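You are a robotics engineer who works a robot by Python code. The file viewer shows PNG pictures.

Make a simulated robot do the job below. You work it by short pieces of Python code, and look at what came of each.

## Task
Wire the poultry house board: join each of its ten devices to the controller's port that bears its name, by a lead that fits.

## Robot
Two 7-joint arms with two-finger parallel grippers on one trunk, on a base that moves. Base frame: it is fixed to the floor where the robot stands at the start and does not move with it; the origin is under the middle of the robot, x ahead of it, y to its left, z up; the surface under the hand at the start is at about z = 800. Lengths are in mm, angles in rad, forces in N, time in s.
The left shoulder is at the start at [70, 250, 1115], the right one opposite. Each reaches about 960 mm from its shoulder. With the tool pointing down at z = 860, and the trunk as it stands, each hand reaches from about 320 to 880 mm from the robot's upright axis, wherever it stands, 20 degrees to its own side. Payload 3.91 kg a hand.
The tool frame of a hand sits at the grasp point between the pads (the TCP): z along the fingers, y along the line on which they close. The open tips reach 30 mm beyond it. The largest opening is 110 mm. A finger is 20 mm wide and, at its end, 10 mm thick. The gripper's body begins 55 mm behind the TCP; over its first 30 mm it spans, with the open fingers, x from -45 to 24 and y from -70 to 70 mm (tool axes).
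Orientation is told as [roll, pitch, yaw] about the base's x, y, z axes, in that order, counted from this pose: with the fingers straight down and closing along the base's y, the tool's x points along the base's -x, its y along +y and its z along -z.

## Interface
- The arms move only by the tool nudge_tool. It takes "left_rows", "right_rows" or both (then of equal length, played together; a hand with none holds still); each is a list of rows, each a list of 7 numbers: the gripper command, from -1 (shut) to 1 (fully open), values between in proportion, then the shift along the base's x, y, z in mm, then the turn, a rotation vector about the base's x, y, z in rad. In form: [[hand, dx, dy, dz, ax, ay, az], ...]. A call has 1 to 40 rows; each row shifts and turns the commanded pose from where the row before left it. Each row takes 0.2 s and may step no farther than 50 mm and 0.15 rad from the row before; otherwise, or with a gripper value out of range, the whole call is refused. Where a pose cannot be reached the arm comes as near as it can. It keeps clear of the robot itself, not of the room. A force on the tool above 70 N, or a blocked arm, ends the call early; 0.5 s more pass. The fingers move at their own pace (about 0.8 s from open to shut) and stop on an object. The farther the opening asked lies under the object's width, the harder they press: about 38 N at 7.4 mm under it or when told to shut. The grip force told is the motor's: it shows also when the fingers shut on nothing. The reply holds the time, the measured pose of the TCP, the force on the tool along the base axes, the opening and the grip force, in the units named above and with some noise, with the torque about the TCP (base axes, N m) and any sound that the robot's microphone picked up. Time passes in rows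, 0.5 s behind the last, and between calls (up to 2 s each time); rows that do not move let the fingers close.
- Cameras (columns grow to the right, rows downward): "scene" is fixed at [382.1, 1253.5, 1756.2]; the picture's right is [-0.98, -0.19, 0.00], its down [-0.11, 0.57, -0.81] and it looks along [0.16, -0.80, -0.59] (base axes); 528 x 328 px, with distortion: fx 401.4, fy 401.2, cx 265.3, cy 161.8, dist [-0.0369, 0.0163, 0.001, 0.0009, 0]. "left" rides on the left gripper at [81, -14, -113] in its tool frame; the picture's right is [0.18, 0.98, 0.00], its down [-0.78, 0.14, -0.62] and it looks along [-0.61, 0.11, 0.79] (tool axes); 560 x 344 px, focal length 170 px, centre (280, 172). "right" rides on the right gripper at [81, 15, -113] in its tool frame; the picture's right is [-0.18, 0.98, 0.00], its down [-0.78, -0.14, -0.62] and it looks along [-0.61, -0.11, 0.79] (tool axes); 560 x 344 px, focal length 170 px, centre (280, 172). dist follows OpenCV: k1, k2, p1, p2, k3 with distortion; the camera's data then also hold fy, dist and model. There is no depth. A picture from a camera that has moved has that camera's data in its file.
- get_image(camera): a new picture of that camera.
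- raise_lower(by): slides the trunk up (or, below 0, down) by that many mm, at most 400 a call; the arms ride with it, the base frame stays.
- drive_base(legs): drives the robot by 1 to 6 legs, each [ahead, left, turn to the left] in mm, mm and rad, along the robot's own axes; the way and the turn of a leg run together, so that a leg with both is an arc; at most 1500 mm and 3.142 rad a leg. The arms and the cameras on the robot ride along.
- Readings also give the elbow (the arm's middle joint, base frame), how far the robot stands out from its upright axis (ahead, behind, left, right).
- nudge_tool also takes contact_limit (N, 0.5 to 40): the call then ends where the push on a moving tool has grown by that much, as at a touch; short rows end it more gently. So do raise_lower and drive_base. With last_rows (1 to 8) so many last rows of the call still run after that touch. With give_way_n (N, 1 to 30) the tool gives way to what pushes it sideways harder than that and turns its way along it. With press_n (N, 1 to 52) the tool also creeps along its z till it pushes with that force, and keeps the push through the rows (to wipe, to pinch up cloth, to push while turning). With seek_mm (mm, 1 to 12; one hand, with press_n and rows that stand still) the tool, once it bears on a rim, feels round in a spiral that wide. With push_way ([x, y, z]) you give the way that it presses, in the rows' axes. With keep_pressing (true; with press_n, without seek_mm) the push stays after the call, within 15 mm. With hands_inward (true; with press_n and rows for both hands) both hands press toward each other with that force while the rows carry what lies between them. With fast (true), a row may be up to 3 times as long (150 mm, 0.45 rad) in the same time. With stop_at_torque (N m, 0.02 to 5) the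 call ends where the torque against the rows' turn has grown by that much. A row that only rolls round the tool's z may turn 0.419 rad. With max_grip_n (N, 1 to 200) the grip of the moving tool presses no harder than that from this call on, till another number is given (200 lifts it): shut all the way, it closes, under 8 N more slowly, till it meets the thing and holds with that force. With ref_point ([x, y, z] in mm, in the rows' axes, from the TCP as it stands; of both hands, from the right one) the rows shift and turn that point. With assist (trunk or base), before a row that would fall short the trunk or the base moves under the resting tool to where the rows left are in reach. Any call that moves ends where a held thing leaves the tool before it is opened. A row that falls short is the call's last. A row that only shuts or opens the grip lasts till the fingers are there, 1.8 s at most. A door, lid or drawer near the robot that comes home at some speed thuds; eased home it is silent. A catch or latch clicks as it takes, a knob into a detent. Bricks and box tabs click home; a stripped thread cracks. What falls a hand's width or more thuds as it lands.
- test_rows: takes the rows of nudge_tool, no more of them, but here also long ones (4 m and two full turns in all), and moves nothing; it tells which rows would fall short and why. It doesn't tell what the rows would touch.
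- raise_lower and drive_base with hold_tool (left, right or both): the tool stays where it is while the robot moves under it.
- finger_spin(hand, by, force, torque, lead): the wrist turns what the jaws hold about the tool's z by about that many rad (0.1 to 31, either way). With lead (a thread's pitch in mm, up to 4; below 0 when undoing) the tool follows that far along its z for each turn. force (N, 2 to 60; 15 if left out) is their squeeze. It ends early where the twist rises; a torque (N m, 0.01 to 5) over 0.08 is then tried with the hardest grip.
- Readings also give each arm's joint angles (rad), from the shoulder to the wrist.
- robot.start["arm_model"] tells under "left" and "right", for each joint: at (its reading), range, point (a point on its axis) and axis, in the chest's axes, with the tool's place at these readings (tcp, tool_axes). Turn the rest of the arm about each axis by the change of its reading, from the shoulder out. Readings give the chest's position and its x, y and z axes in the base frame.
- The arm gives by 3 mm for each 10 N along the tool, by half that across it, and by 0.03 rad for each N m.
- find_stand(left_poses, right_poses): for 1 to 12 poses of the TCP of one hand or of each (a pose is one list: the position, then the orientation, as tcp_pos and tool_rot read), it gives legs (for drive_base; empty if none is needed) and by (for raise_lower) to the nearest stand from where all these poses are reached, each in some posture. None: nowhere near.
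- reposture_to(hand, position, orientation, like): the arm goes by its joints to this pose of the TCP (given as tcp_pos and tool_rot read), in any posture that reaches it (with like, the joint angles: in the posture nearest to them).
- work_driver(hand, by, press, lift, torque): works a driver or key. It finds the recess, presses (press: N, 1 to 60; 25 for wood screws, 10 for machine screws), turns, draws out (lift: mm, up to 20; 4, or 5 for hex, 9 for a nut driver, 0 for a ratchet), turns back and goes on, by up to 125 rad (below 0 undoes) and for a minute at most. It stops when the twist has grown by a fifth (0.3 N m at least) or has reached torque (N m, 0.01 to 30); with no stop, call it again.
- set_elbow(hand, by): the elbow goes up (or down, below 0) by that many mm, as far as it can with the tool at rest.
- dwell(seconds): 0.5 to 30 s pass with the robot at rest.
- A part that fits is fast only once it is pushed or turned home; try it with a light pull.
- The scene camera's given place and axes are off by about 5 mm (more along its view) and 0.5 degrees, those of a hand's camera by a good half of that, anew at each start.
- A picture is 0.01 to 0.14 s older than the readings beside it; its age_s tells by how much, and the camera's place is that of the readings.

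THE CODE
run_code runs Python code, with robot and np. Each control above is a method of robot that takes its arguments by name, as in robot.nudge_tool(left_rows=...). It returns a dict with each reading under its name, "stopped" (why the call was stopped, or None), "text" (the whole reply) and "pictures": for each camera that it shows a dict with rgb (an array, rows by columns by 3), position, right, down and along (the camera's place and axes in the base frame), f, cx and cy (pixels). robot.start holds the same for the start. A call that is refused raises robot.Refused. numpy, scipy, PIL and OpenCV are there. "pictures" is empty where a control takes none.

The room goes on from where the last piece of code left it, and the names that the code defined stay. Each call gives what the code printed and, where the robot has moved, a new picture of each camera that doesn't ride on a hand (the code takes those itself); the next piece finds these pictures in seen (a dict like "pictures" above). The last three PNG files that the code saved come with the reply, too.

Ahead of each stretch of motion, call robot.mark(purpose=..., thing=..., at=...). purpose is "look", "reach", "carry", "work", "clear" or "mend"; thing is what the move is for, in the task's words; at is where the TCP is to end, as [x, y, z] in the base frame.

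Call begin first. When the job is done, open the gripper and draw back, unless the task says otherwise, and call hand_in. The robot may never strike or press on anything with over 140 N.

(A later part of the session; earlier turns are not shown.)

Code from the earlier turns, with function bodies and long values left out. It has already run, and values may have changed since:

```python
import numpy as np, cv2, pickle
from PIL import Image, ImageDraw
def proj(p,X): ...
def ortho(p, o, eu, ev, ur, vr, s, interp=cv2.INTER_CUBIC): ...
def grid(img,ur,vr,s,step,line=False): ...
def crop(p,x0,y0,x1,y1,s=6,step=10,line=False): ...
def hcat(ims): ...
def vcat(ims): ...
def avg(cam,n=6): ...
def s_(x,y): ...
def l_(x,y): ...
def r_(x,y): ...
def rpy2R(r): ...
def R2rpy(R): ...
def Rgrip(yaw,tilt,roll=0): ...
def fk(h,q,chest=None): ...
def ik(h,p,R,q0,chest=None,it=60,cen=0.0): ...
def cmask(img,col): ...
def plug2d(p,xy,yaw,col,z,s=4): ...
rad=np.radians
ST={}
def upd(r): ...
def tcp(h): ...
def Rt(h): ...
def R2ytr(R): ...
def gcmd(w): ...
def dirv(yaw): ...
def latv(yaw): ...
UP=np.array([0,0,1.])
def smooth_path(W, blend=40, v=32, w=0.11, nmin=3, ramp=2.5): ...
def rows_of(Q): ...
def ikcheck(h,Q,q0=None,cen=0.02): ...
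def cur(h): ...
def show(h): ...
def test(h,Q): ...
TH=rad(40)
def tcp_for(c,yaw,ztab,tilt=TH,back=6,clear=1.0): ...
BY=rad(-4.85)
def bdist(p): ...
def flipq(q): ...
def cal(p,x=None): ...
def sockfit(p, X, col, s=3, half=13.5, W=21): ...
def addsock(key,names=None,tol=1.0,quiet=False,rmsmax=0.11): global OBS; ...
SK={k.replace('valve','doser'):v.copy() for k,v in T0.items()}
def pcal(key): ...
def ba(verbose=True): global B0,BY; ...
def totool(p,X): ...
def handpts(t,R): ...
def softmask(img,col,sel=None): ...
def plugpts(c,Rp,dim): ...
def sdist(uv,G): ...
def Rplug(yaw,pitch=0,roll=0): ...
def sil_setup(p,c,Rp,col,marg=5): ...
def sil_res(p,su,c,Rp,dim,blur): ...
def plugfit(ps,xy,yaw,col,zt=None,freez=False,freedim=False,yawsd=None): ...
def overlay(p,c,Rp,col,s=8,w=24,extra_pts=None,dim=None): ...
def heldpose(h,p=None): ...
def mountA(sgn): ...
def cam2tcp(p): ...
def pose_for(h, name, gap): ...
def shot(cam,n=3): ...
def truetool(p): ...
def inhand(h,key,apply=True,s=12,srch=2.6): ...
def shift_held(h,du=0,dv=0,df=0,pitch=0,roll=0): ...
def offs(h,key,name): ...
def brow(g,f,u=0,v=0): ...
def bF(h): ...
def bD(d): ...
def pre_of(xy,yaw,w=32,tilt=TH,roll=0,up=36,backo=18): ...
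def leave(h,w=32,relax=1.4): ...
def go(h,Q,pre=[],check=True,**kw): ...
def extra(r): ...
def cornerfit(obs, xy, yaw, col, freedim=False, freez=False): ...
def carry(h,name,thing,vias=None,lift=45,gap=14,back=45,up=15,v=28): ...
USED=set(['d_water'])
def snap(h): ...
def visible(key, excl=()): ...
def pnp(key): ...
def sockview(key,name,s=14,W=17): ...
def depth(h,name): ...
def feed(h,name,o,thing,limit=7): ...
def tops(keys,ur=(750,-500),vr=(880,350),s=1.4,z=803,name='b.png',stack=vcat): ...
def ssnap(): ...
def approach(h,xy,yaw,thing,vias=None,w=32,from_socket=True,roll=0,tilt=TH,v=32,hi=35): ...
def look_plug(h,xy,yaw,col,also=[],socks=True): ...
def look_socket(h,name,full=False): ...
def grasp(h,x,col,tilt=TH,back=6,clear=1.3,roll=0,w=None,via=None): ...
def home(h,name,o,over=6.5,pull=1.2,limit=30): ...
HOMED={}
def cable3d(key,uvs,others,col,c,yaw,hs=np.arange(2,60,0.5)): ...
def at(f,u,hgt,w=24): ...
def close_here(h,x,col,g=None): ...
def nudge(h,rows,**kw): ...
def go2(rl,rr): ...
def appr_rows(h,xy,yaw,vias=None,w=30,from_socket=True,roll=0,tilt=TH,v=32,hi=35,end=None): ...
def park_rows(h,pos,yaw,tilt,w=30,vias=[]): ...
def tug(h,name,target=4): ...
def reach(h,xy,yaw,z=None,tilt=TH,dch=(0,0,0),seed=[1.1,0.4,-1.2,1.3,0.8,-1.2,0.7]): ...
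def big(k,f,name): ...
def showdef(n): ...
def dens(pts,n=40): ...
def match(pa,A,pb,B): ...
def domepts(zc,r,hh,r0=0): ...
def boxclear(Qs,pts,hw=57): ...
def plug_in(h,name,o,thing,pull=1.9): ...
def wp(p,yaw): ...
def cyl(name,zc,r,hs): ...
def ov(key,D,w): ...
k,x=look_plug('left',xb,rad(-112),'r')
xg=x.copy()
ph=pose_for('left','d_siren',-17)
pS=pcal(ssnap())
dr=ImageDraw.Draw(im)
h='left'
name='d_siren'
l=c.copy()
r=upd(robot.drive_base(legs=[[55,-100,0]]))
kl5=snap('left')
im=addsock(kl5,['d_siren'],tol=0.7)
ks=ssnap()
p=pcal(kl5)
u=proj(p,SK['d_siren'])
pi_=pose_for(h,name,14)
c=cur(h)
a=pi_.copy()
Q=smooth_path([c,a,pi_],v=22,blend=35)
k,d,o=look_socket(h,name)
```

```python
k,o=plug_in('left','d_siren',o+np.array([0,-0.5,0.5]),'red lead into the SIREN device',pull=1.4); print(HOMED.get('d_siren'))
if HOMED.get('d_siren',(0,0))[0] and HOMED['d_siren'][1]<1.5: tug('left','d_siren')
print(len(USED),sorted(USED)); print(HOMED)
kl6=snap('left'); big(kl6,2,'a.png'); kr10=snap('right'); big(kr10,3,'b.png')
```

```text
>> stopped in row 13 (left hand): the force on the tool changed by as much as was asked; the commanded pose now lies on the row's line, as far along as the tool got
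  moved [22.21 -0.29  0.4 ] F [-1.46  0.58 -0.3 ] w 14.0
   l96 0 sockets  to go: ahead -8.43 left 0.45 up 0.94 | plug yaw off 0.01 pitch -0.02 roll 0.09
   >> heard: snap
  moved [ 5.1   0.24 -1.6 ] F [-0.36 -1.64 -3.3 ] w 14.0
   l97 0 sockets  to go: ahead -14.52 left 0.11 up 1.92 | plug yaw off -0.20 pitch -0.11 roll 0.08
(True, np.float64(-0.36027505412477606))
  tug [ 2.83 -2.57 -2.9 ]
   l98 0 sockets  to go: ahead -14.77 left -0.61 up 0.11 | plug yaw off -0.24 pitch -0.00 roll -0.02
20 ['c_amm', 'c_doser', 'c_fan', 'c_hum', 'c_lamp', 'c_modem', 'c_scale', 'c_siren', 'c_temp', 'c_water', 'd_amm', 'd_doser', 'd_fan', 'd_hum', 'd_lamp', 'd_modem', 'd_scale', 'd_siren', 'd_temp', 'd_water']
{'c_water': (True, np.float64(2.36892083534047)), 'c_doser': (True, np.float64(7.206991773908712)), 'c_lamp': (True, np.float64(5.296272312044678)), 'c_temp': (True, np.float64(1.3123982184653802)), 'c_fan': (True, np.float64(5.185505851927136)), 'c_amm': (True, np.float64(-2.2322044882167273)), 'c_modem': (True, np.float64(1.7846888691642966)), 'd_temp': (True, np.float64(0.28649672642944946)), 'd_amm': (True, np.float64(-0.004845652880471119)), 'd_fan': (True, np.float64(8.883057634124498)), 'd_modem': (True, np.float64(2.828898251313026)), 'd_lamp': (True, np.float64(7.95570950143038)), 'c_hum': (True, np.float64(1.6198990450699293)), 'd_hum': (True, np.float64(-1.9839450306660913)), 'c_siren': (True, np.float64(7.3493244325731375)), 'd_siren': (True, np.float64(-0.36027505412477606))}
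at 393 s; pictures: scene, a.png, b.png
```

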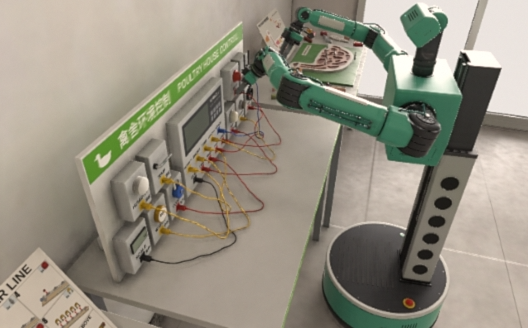

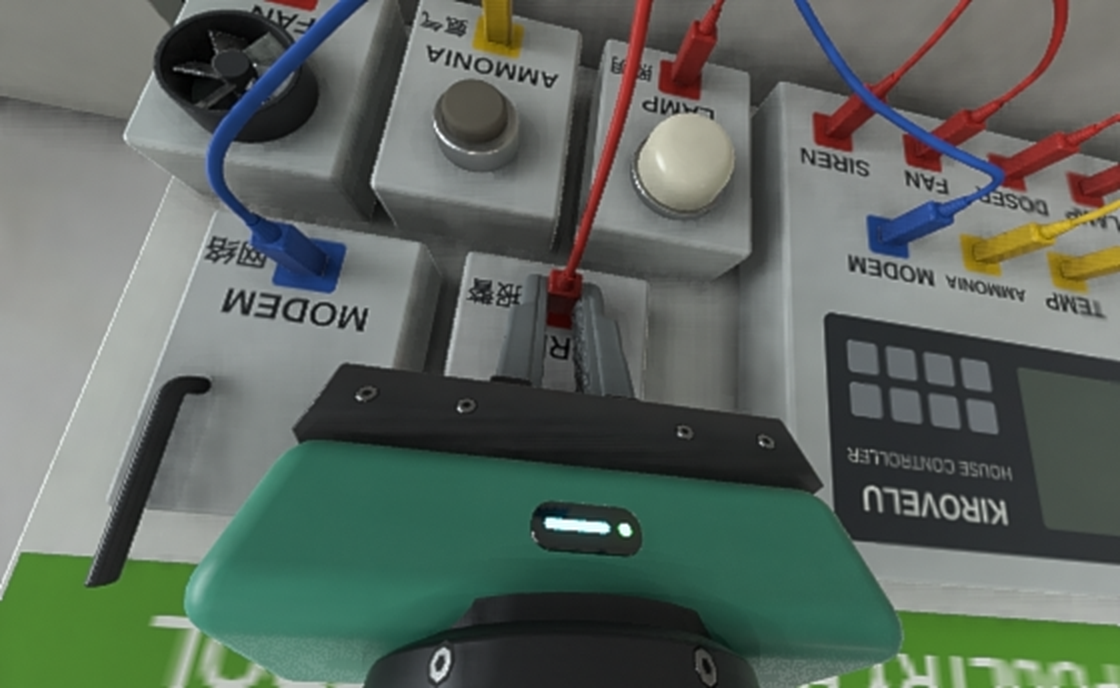

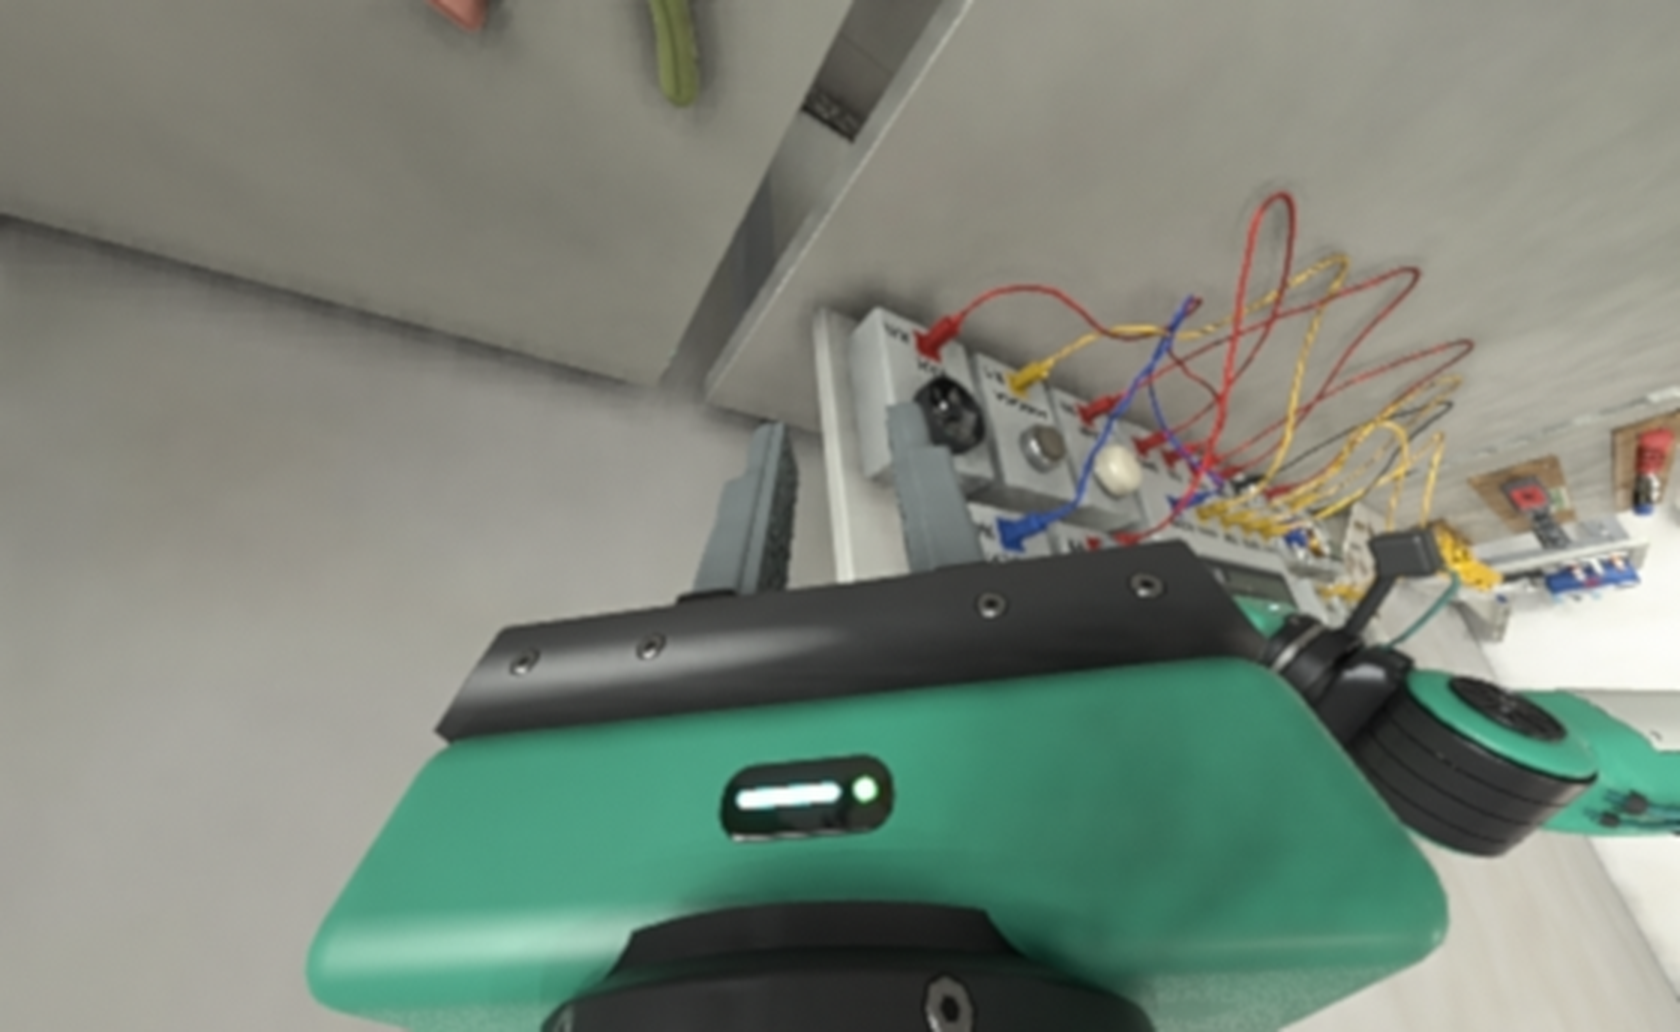

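```python
rl=park_rows('left',[545,40,1130],BY,rad(29),w=34,vias=[(0.3,(680,-215,1100))])
robot.mark(purpose='clear',thing='red SIREN lead',at=[545,40,1130])
t=robot.test_rows(left_rows=rl); print(t['text'][:200])
if 'every row is in reach' in t['text']: nudge('left',rl); show('left')
kf=snap('left'); ks=ssnap(); kr10=snap('right')
crop(pcal(kf),30,0,530,215,3.8,50).save('a.png'); crop(pcal(ks),100,40,340,290,6,50).save('b.png'); crop(pcal(kr10),270,40,510,215,7,50).save('c.png')
```

```text
ik left worst 0.0 q [ 2.04  0.77 -1.55  2.21  1.56 -1.54  1.36] elbow [ 392.  412. 1263.] wrist [ 449.   48. 1300.]
every row is in reach
 left t=396.9 tcp [ 545.6   39.  1132.8] ytr [-4.84 28.93  0.15] F [0.1, -0.4, 0.4] T [-0.02, 0.0, -0.02] w 33.9 gf 0.0 stop None
   q [2.049, 0.768, -1.555, 2.21, 1.555, -1.541, 1.37] elbow [393.3, 411.9, 1270.3] chest [56.5, -100.9, 1125.2]
at 397 s; pictures: scene, a.png, b.png, c.png
```

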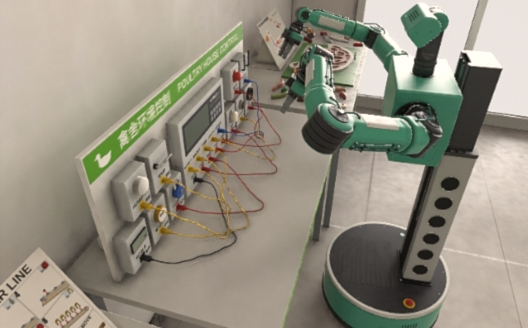

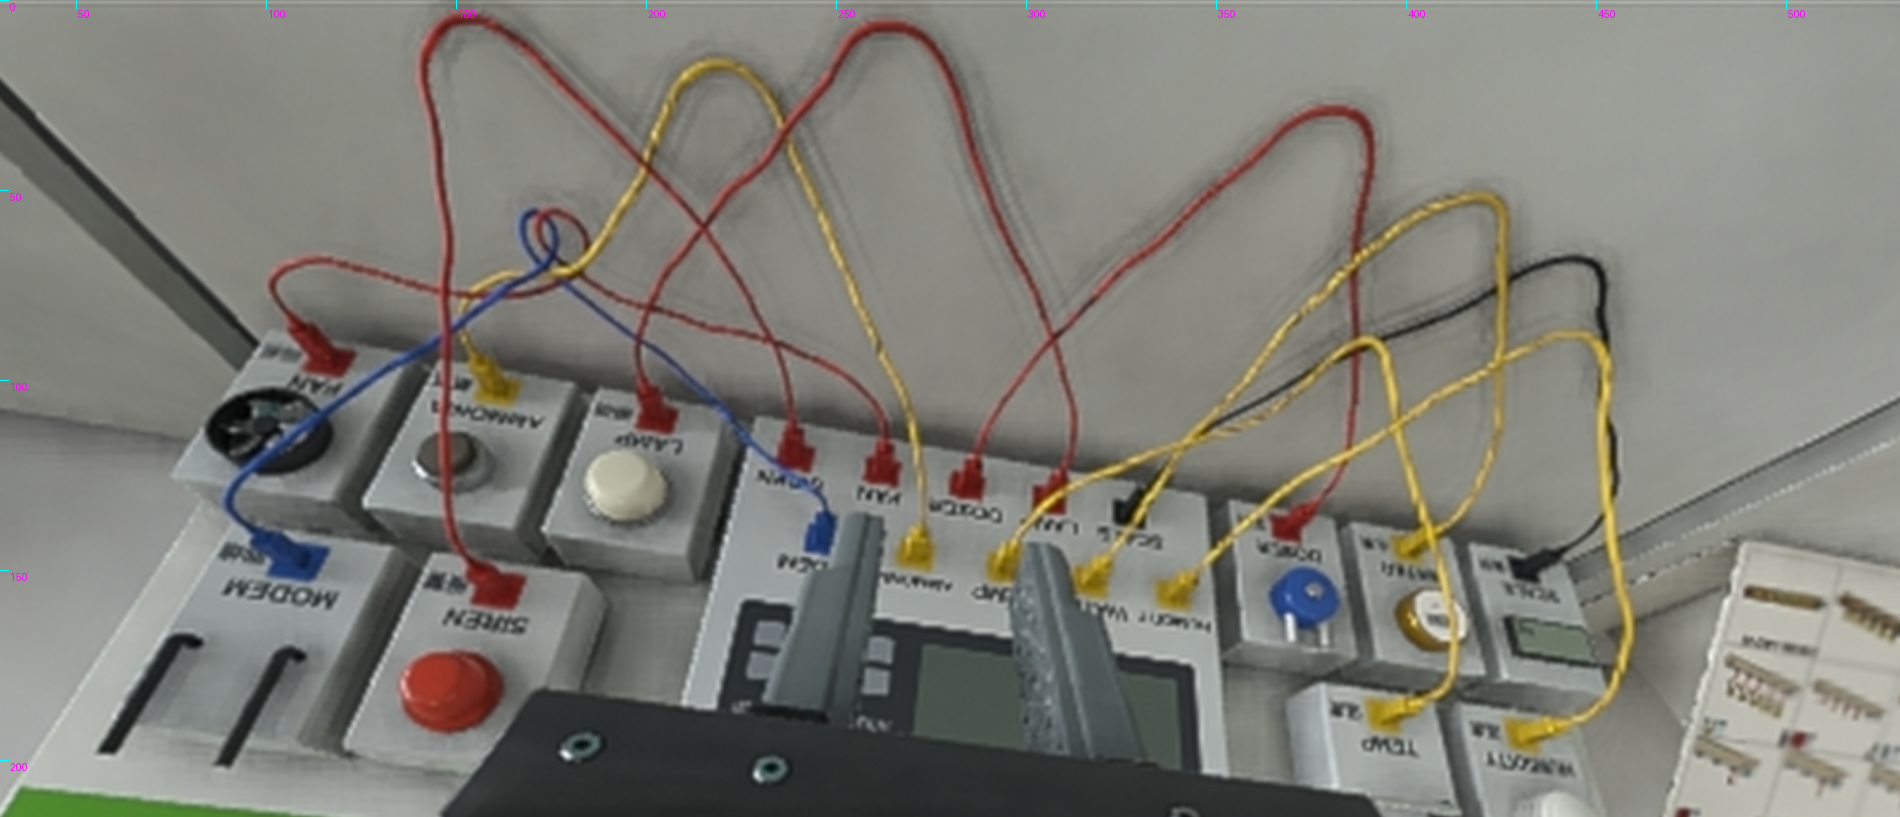

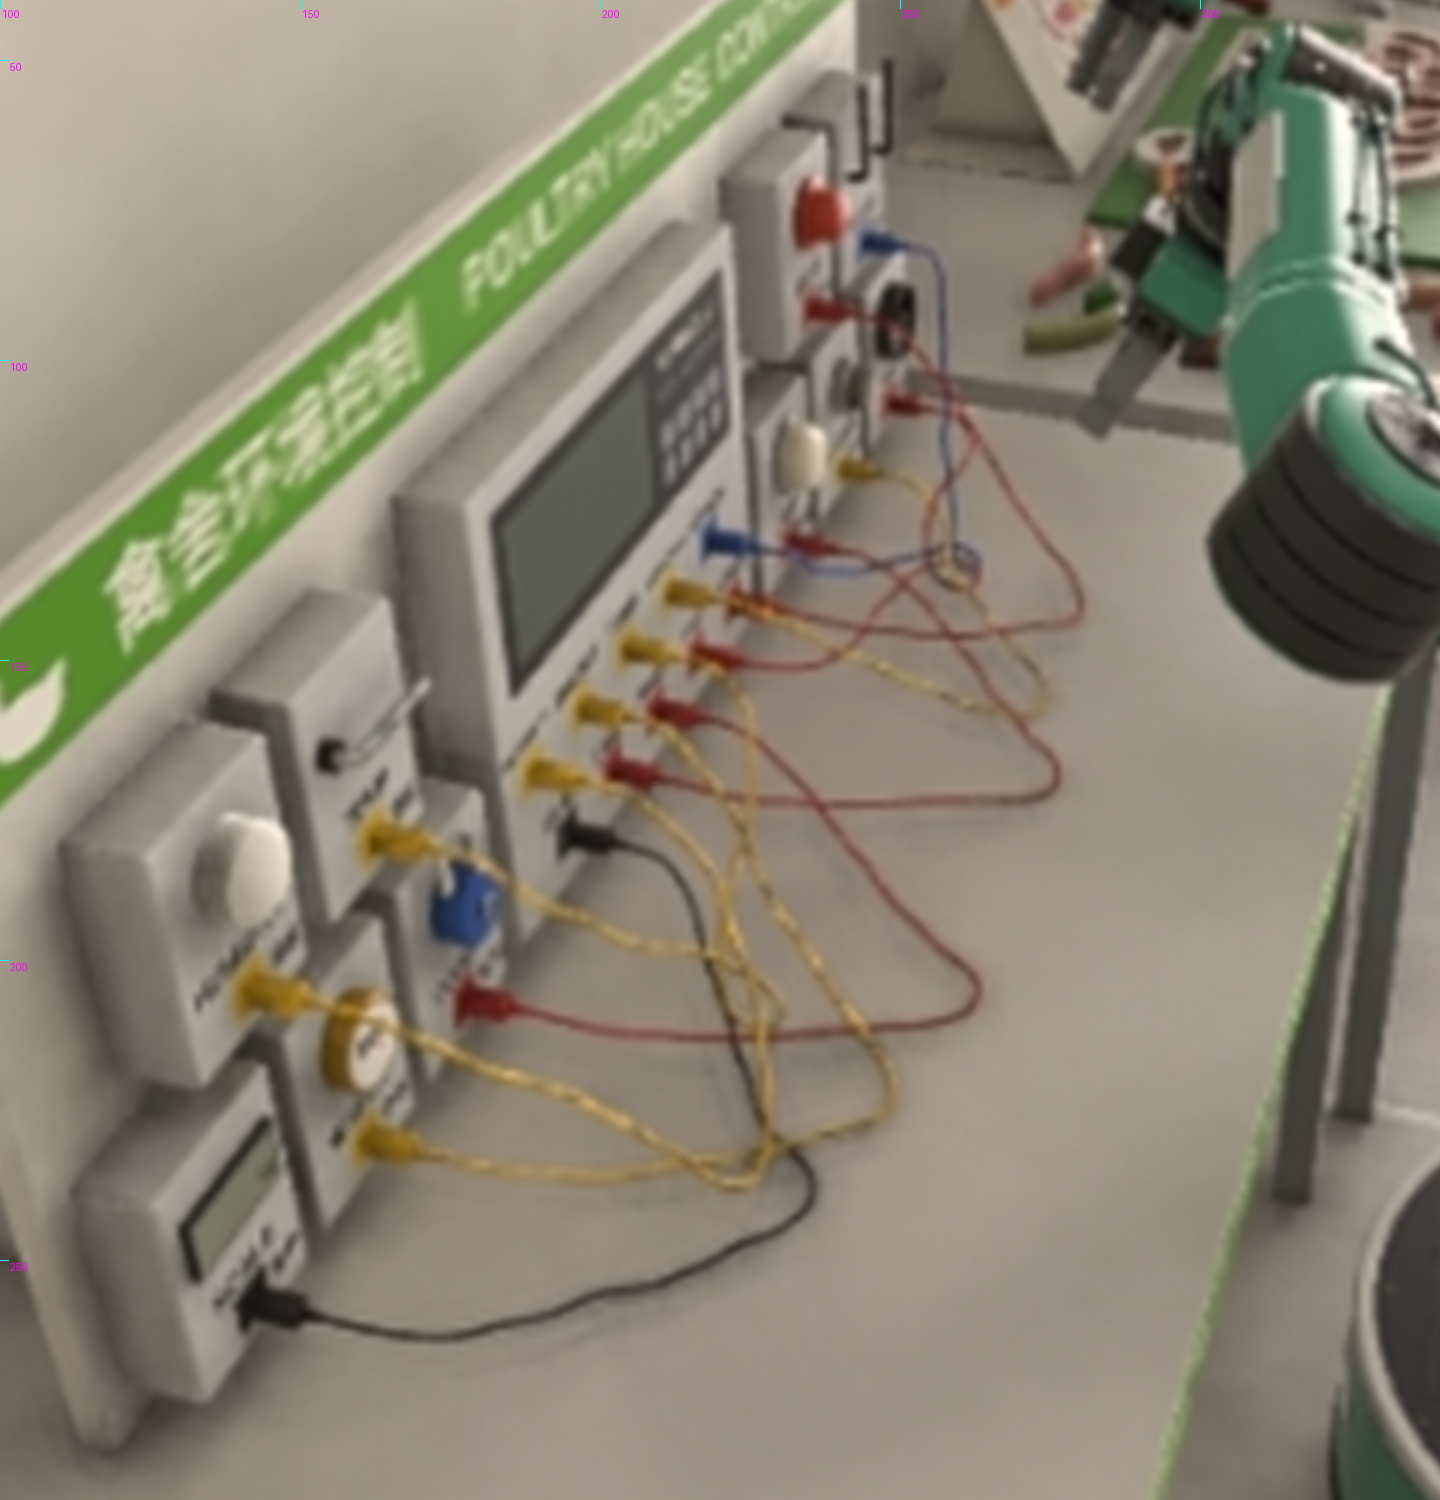

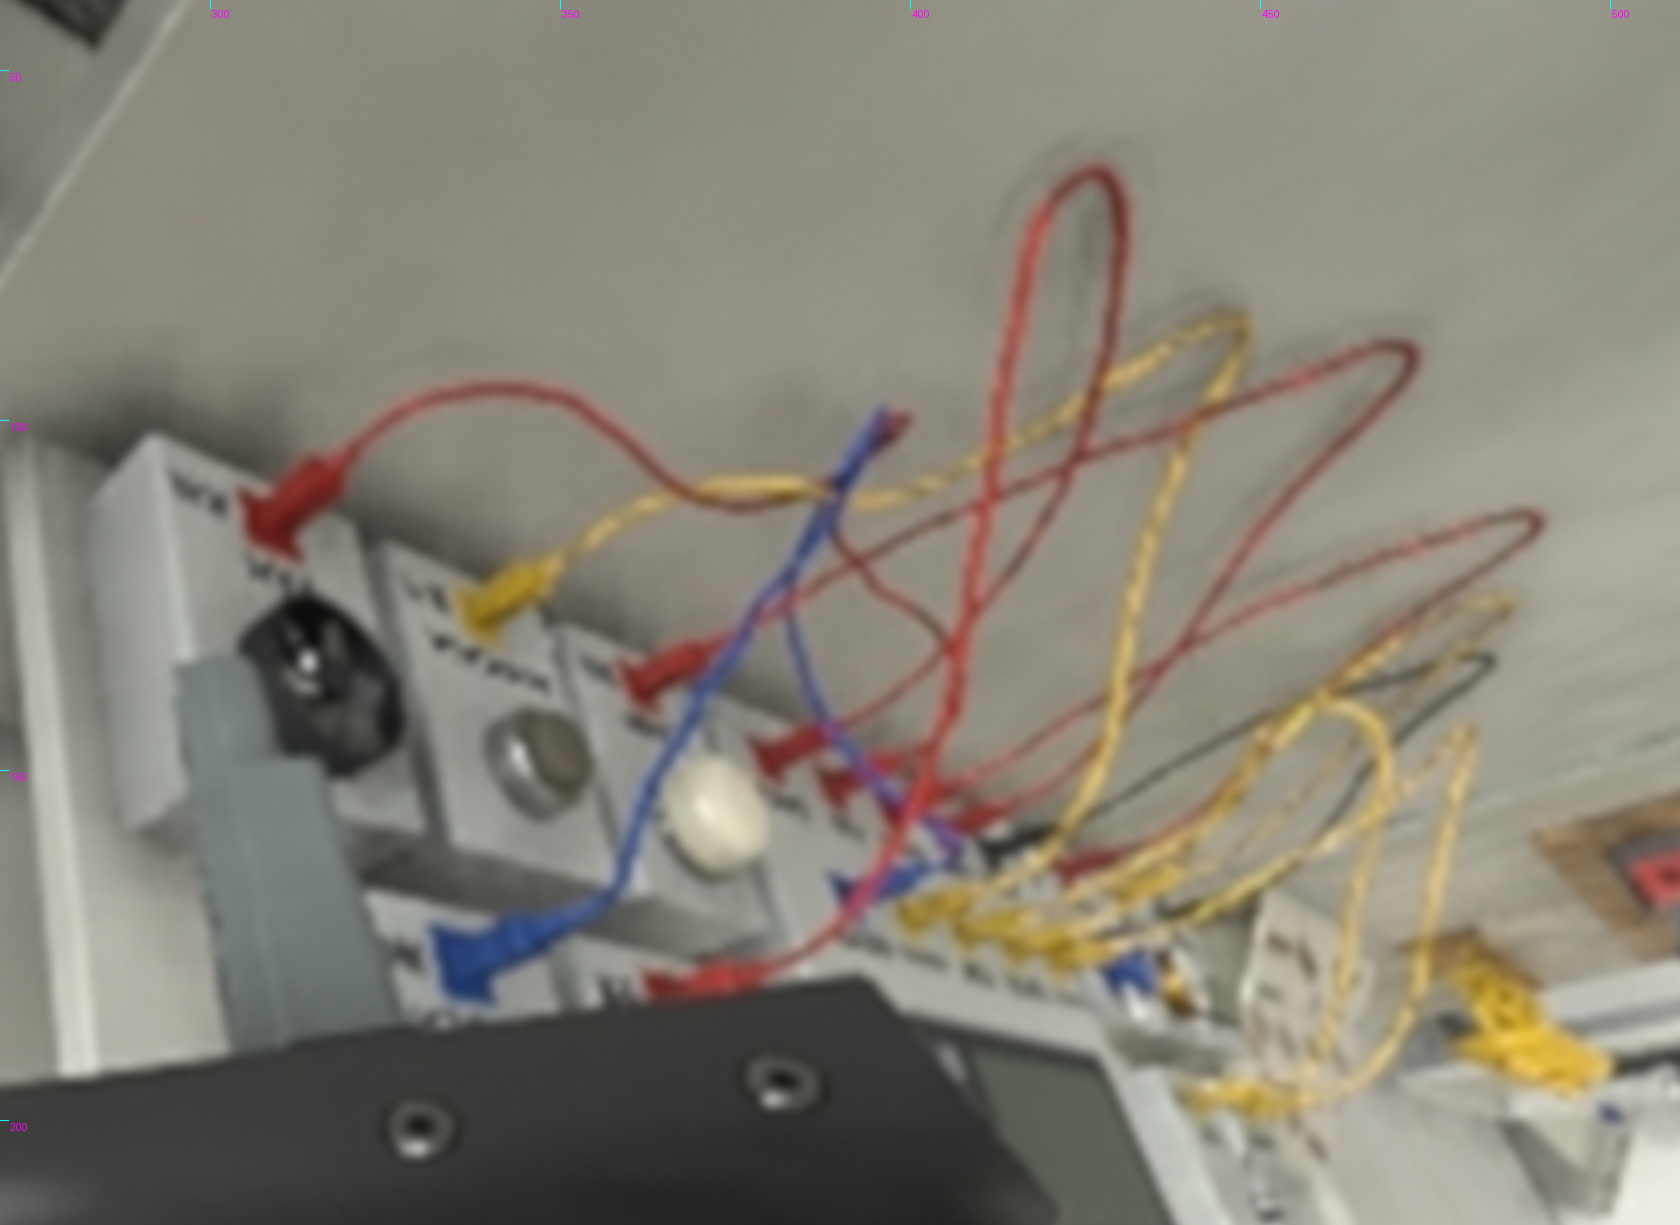

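```python
ps=pcal(ks); pf=pcal(kf)
names=['c_hum','c_water','c_temp','c_amm','c_modem','c_scale','c_lamp','c_doser','c_fan','c_siren','d_hum','d_water','d_temp','d_amm','d_modem','d_scale','d_lamp','d_doser','d_fan','d_siren']
def tile(p,n,wmm=34):
    c=SK[n]-dirv(BY)*13; u=proj(p,c); sc=np.linalg.norm(proj(p,c+np.cross(UP,(c-p['position'])/np.linalg.norm(c-p['position']))*10)-u)/10
    w=max(int(wmm*sc),7); s=180/w; x0,y0=int(u[0]-w),int(u[1]-w); im=crop(p,x0,y0,x0+2*w,y0+2*w,s,100); dr=ImageDraw.Draw(im)
    V=np.array([(a*13,b*7.3,hh*6) for a in(-1,1) for b in(-1,1) for hh in(-1,1)]); uv=(proj(p,c+V@Rplug(BY).T)-[x0,y0])*s
    for i in range(8):
        for j in range(i):
            if bin(i^j).count('1')==1: dr.line([tuple(uv[i]),tuple(uv[j])],fill=(0,255,255))
    dr.text((5,340),n,fill=(255,255,255)); return im.resize((360,360))
vcat([hcat([tile(ps,n) for n in names[i:i+5]]) for i in range(0,20,5)]).save('a.png')
```

```text
at 397 s; pictures: a.png
```

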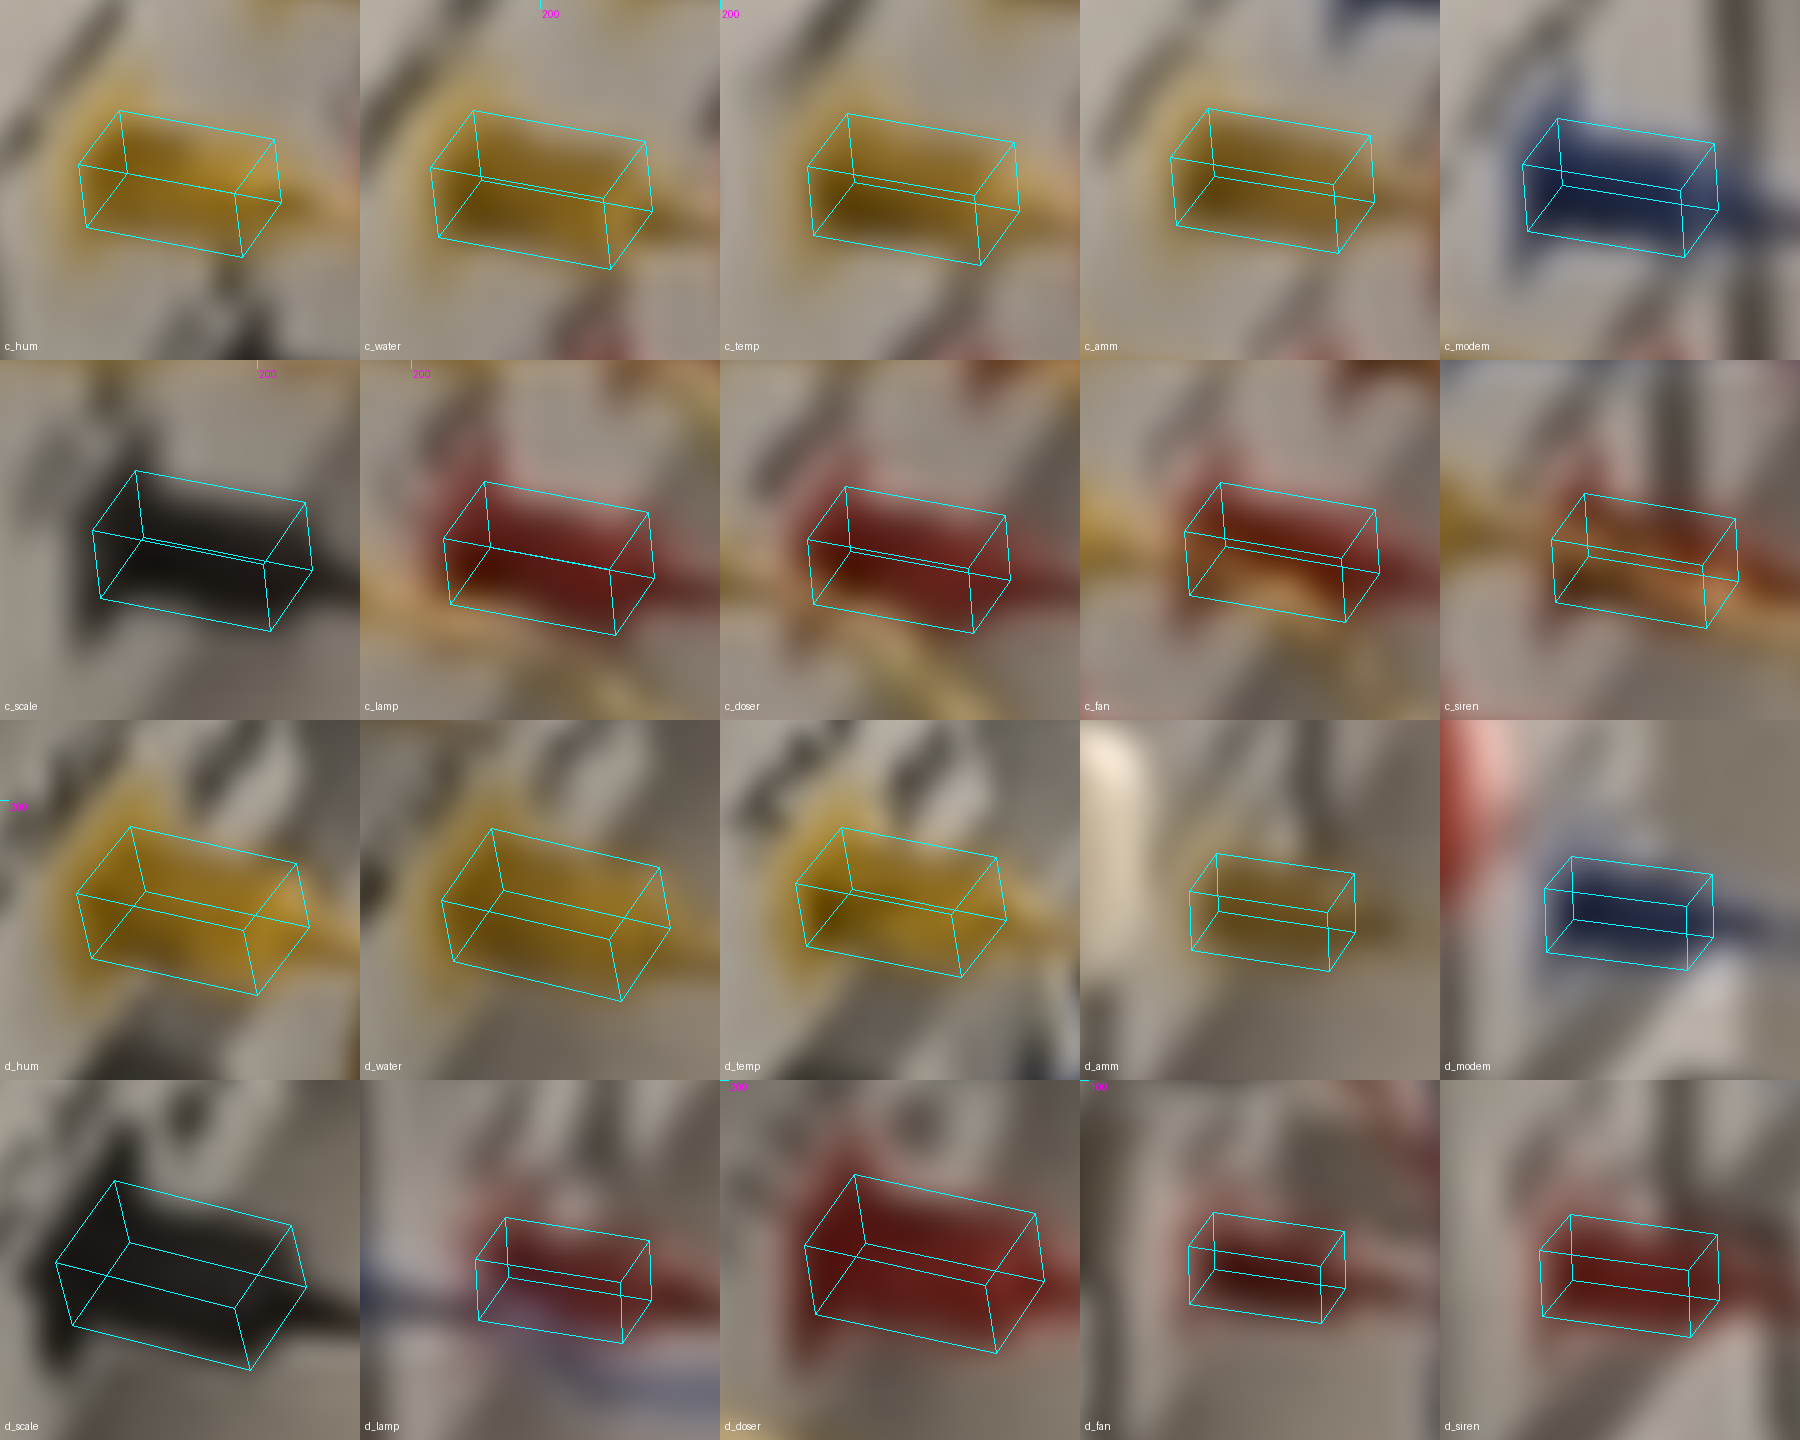

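Request:
hand_in()

```text
Handed in.
```

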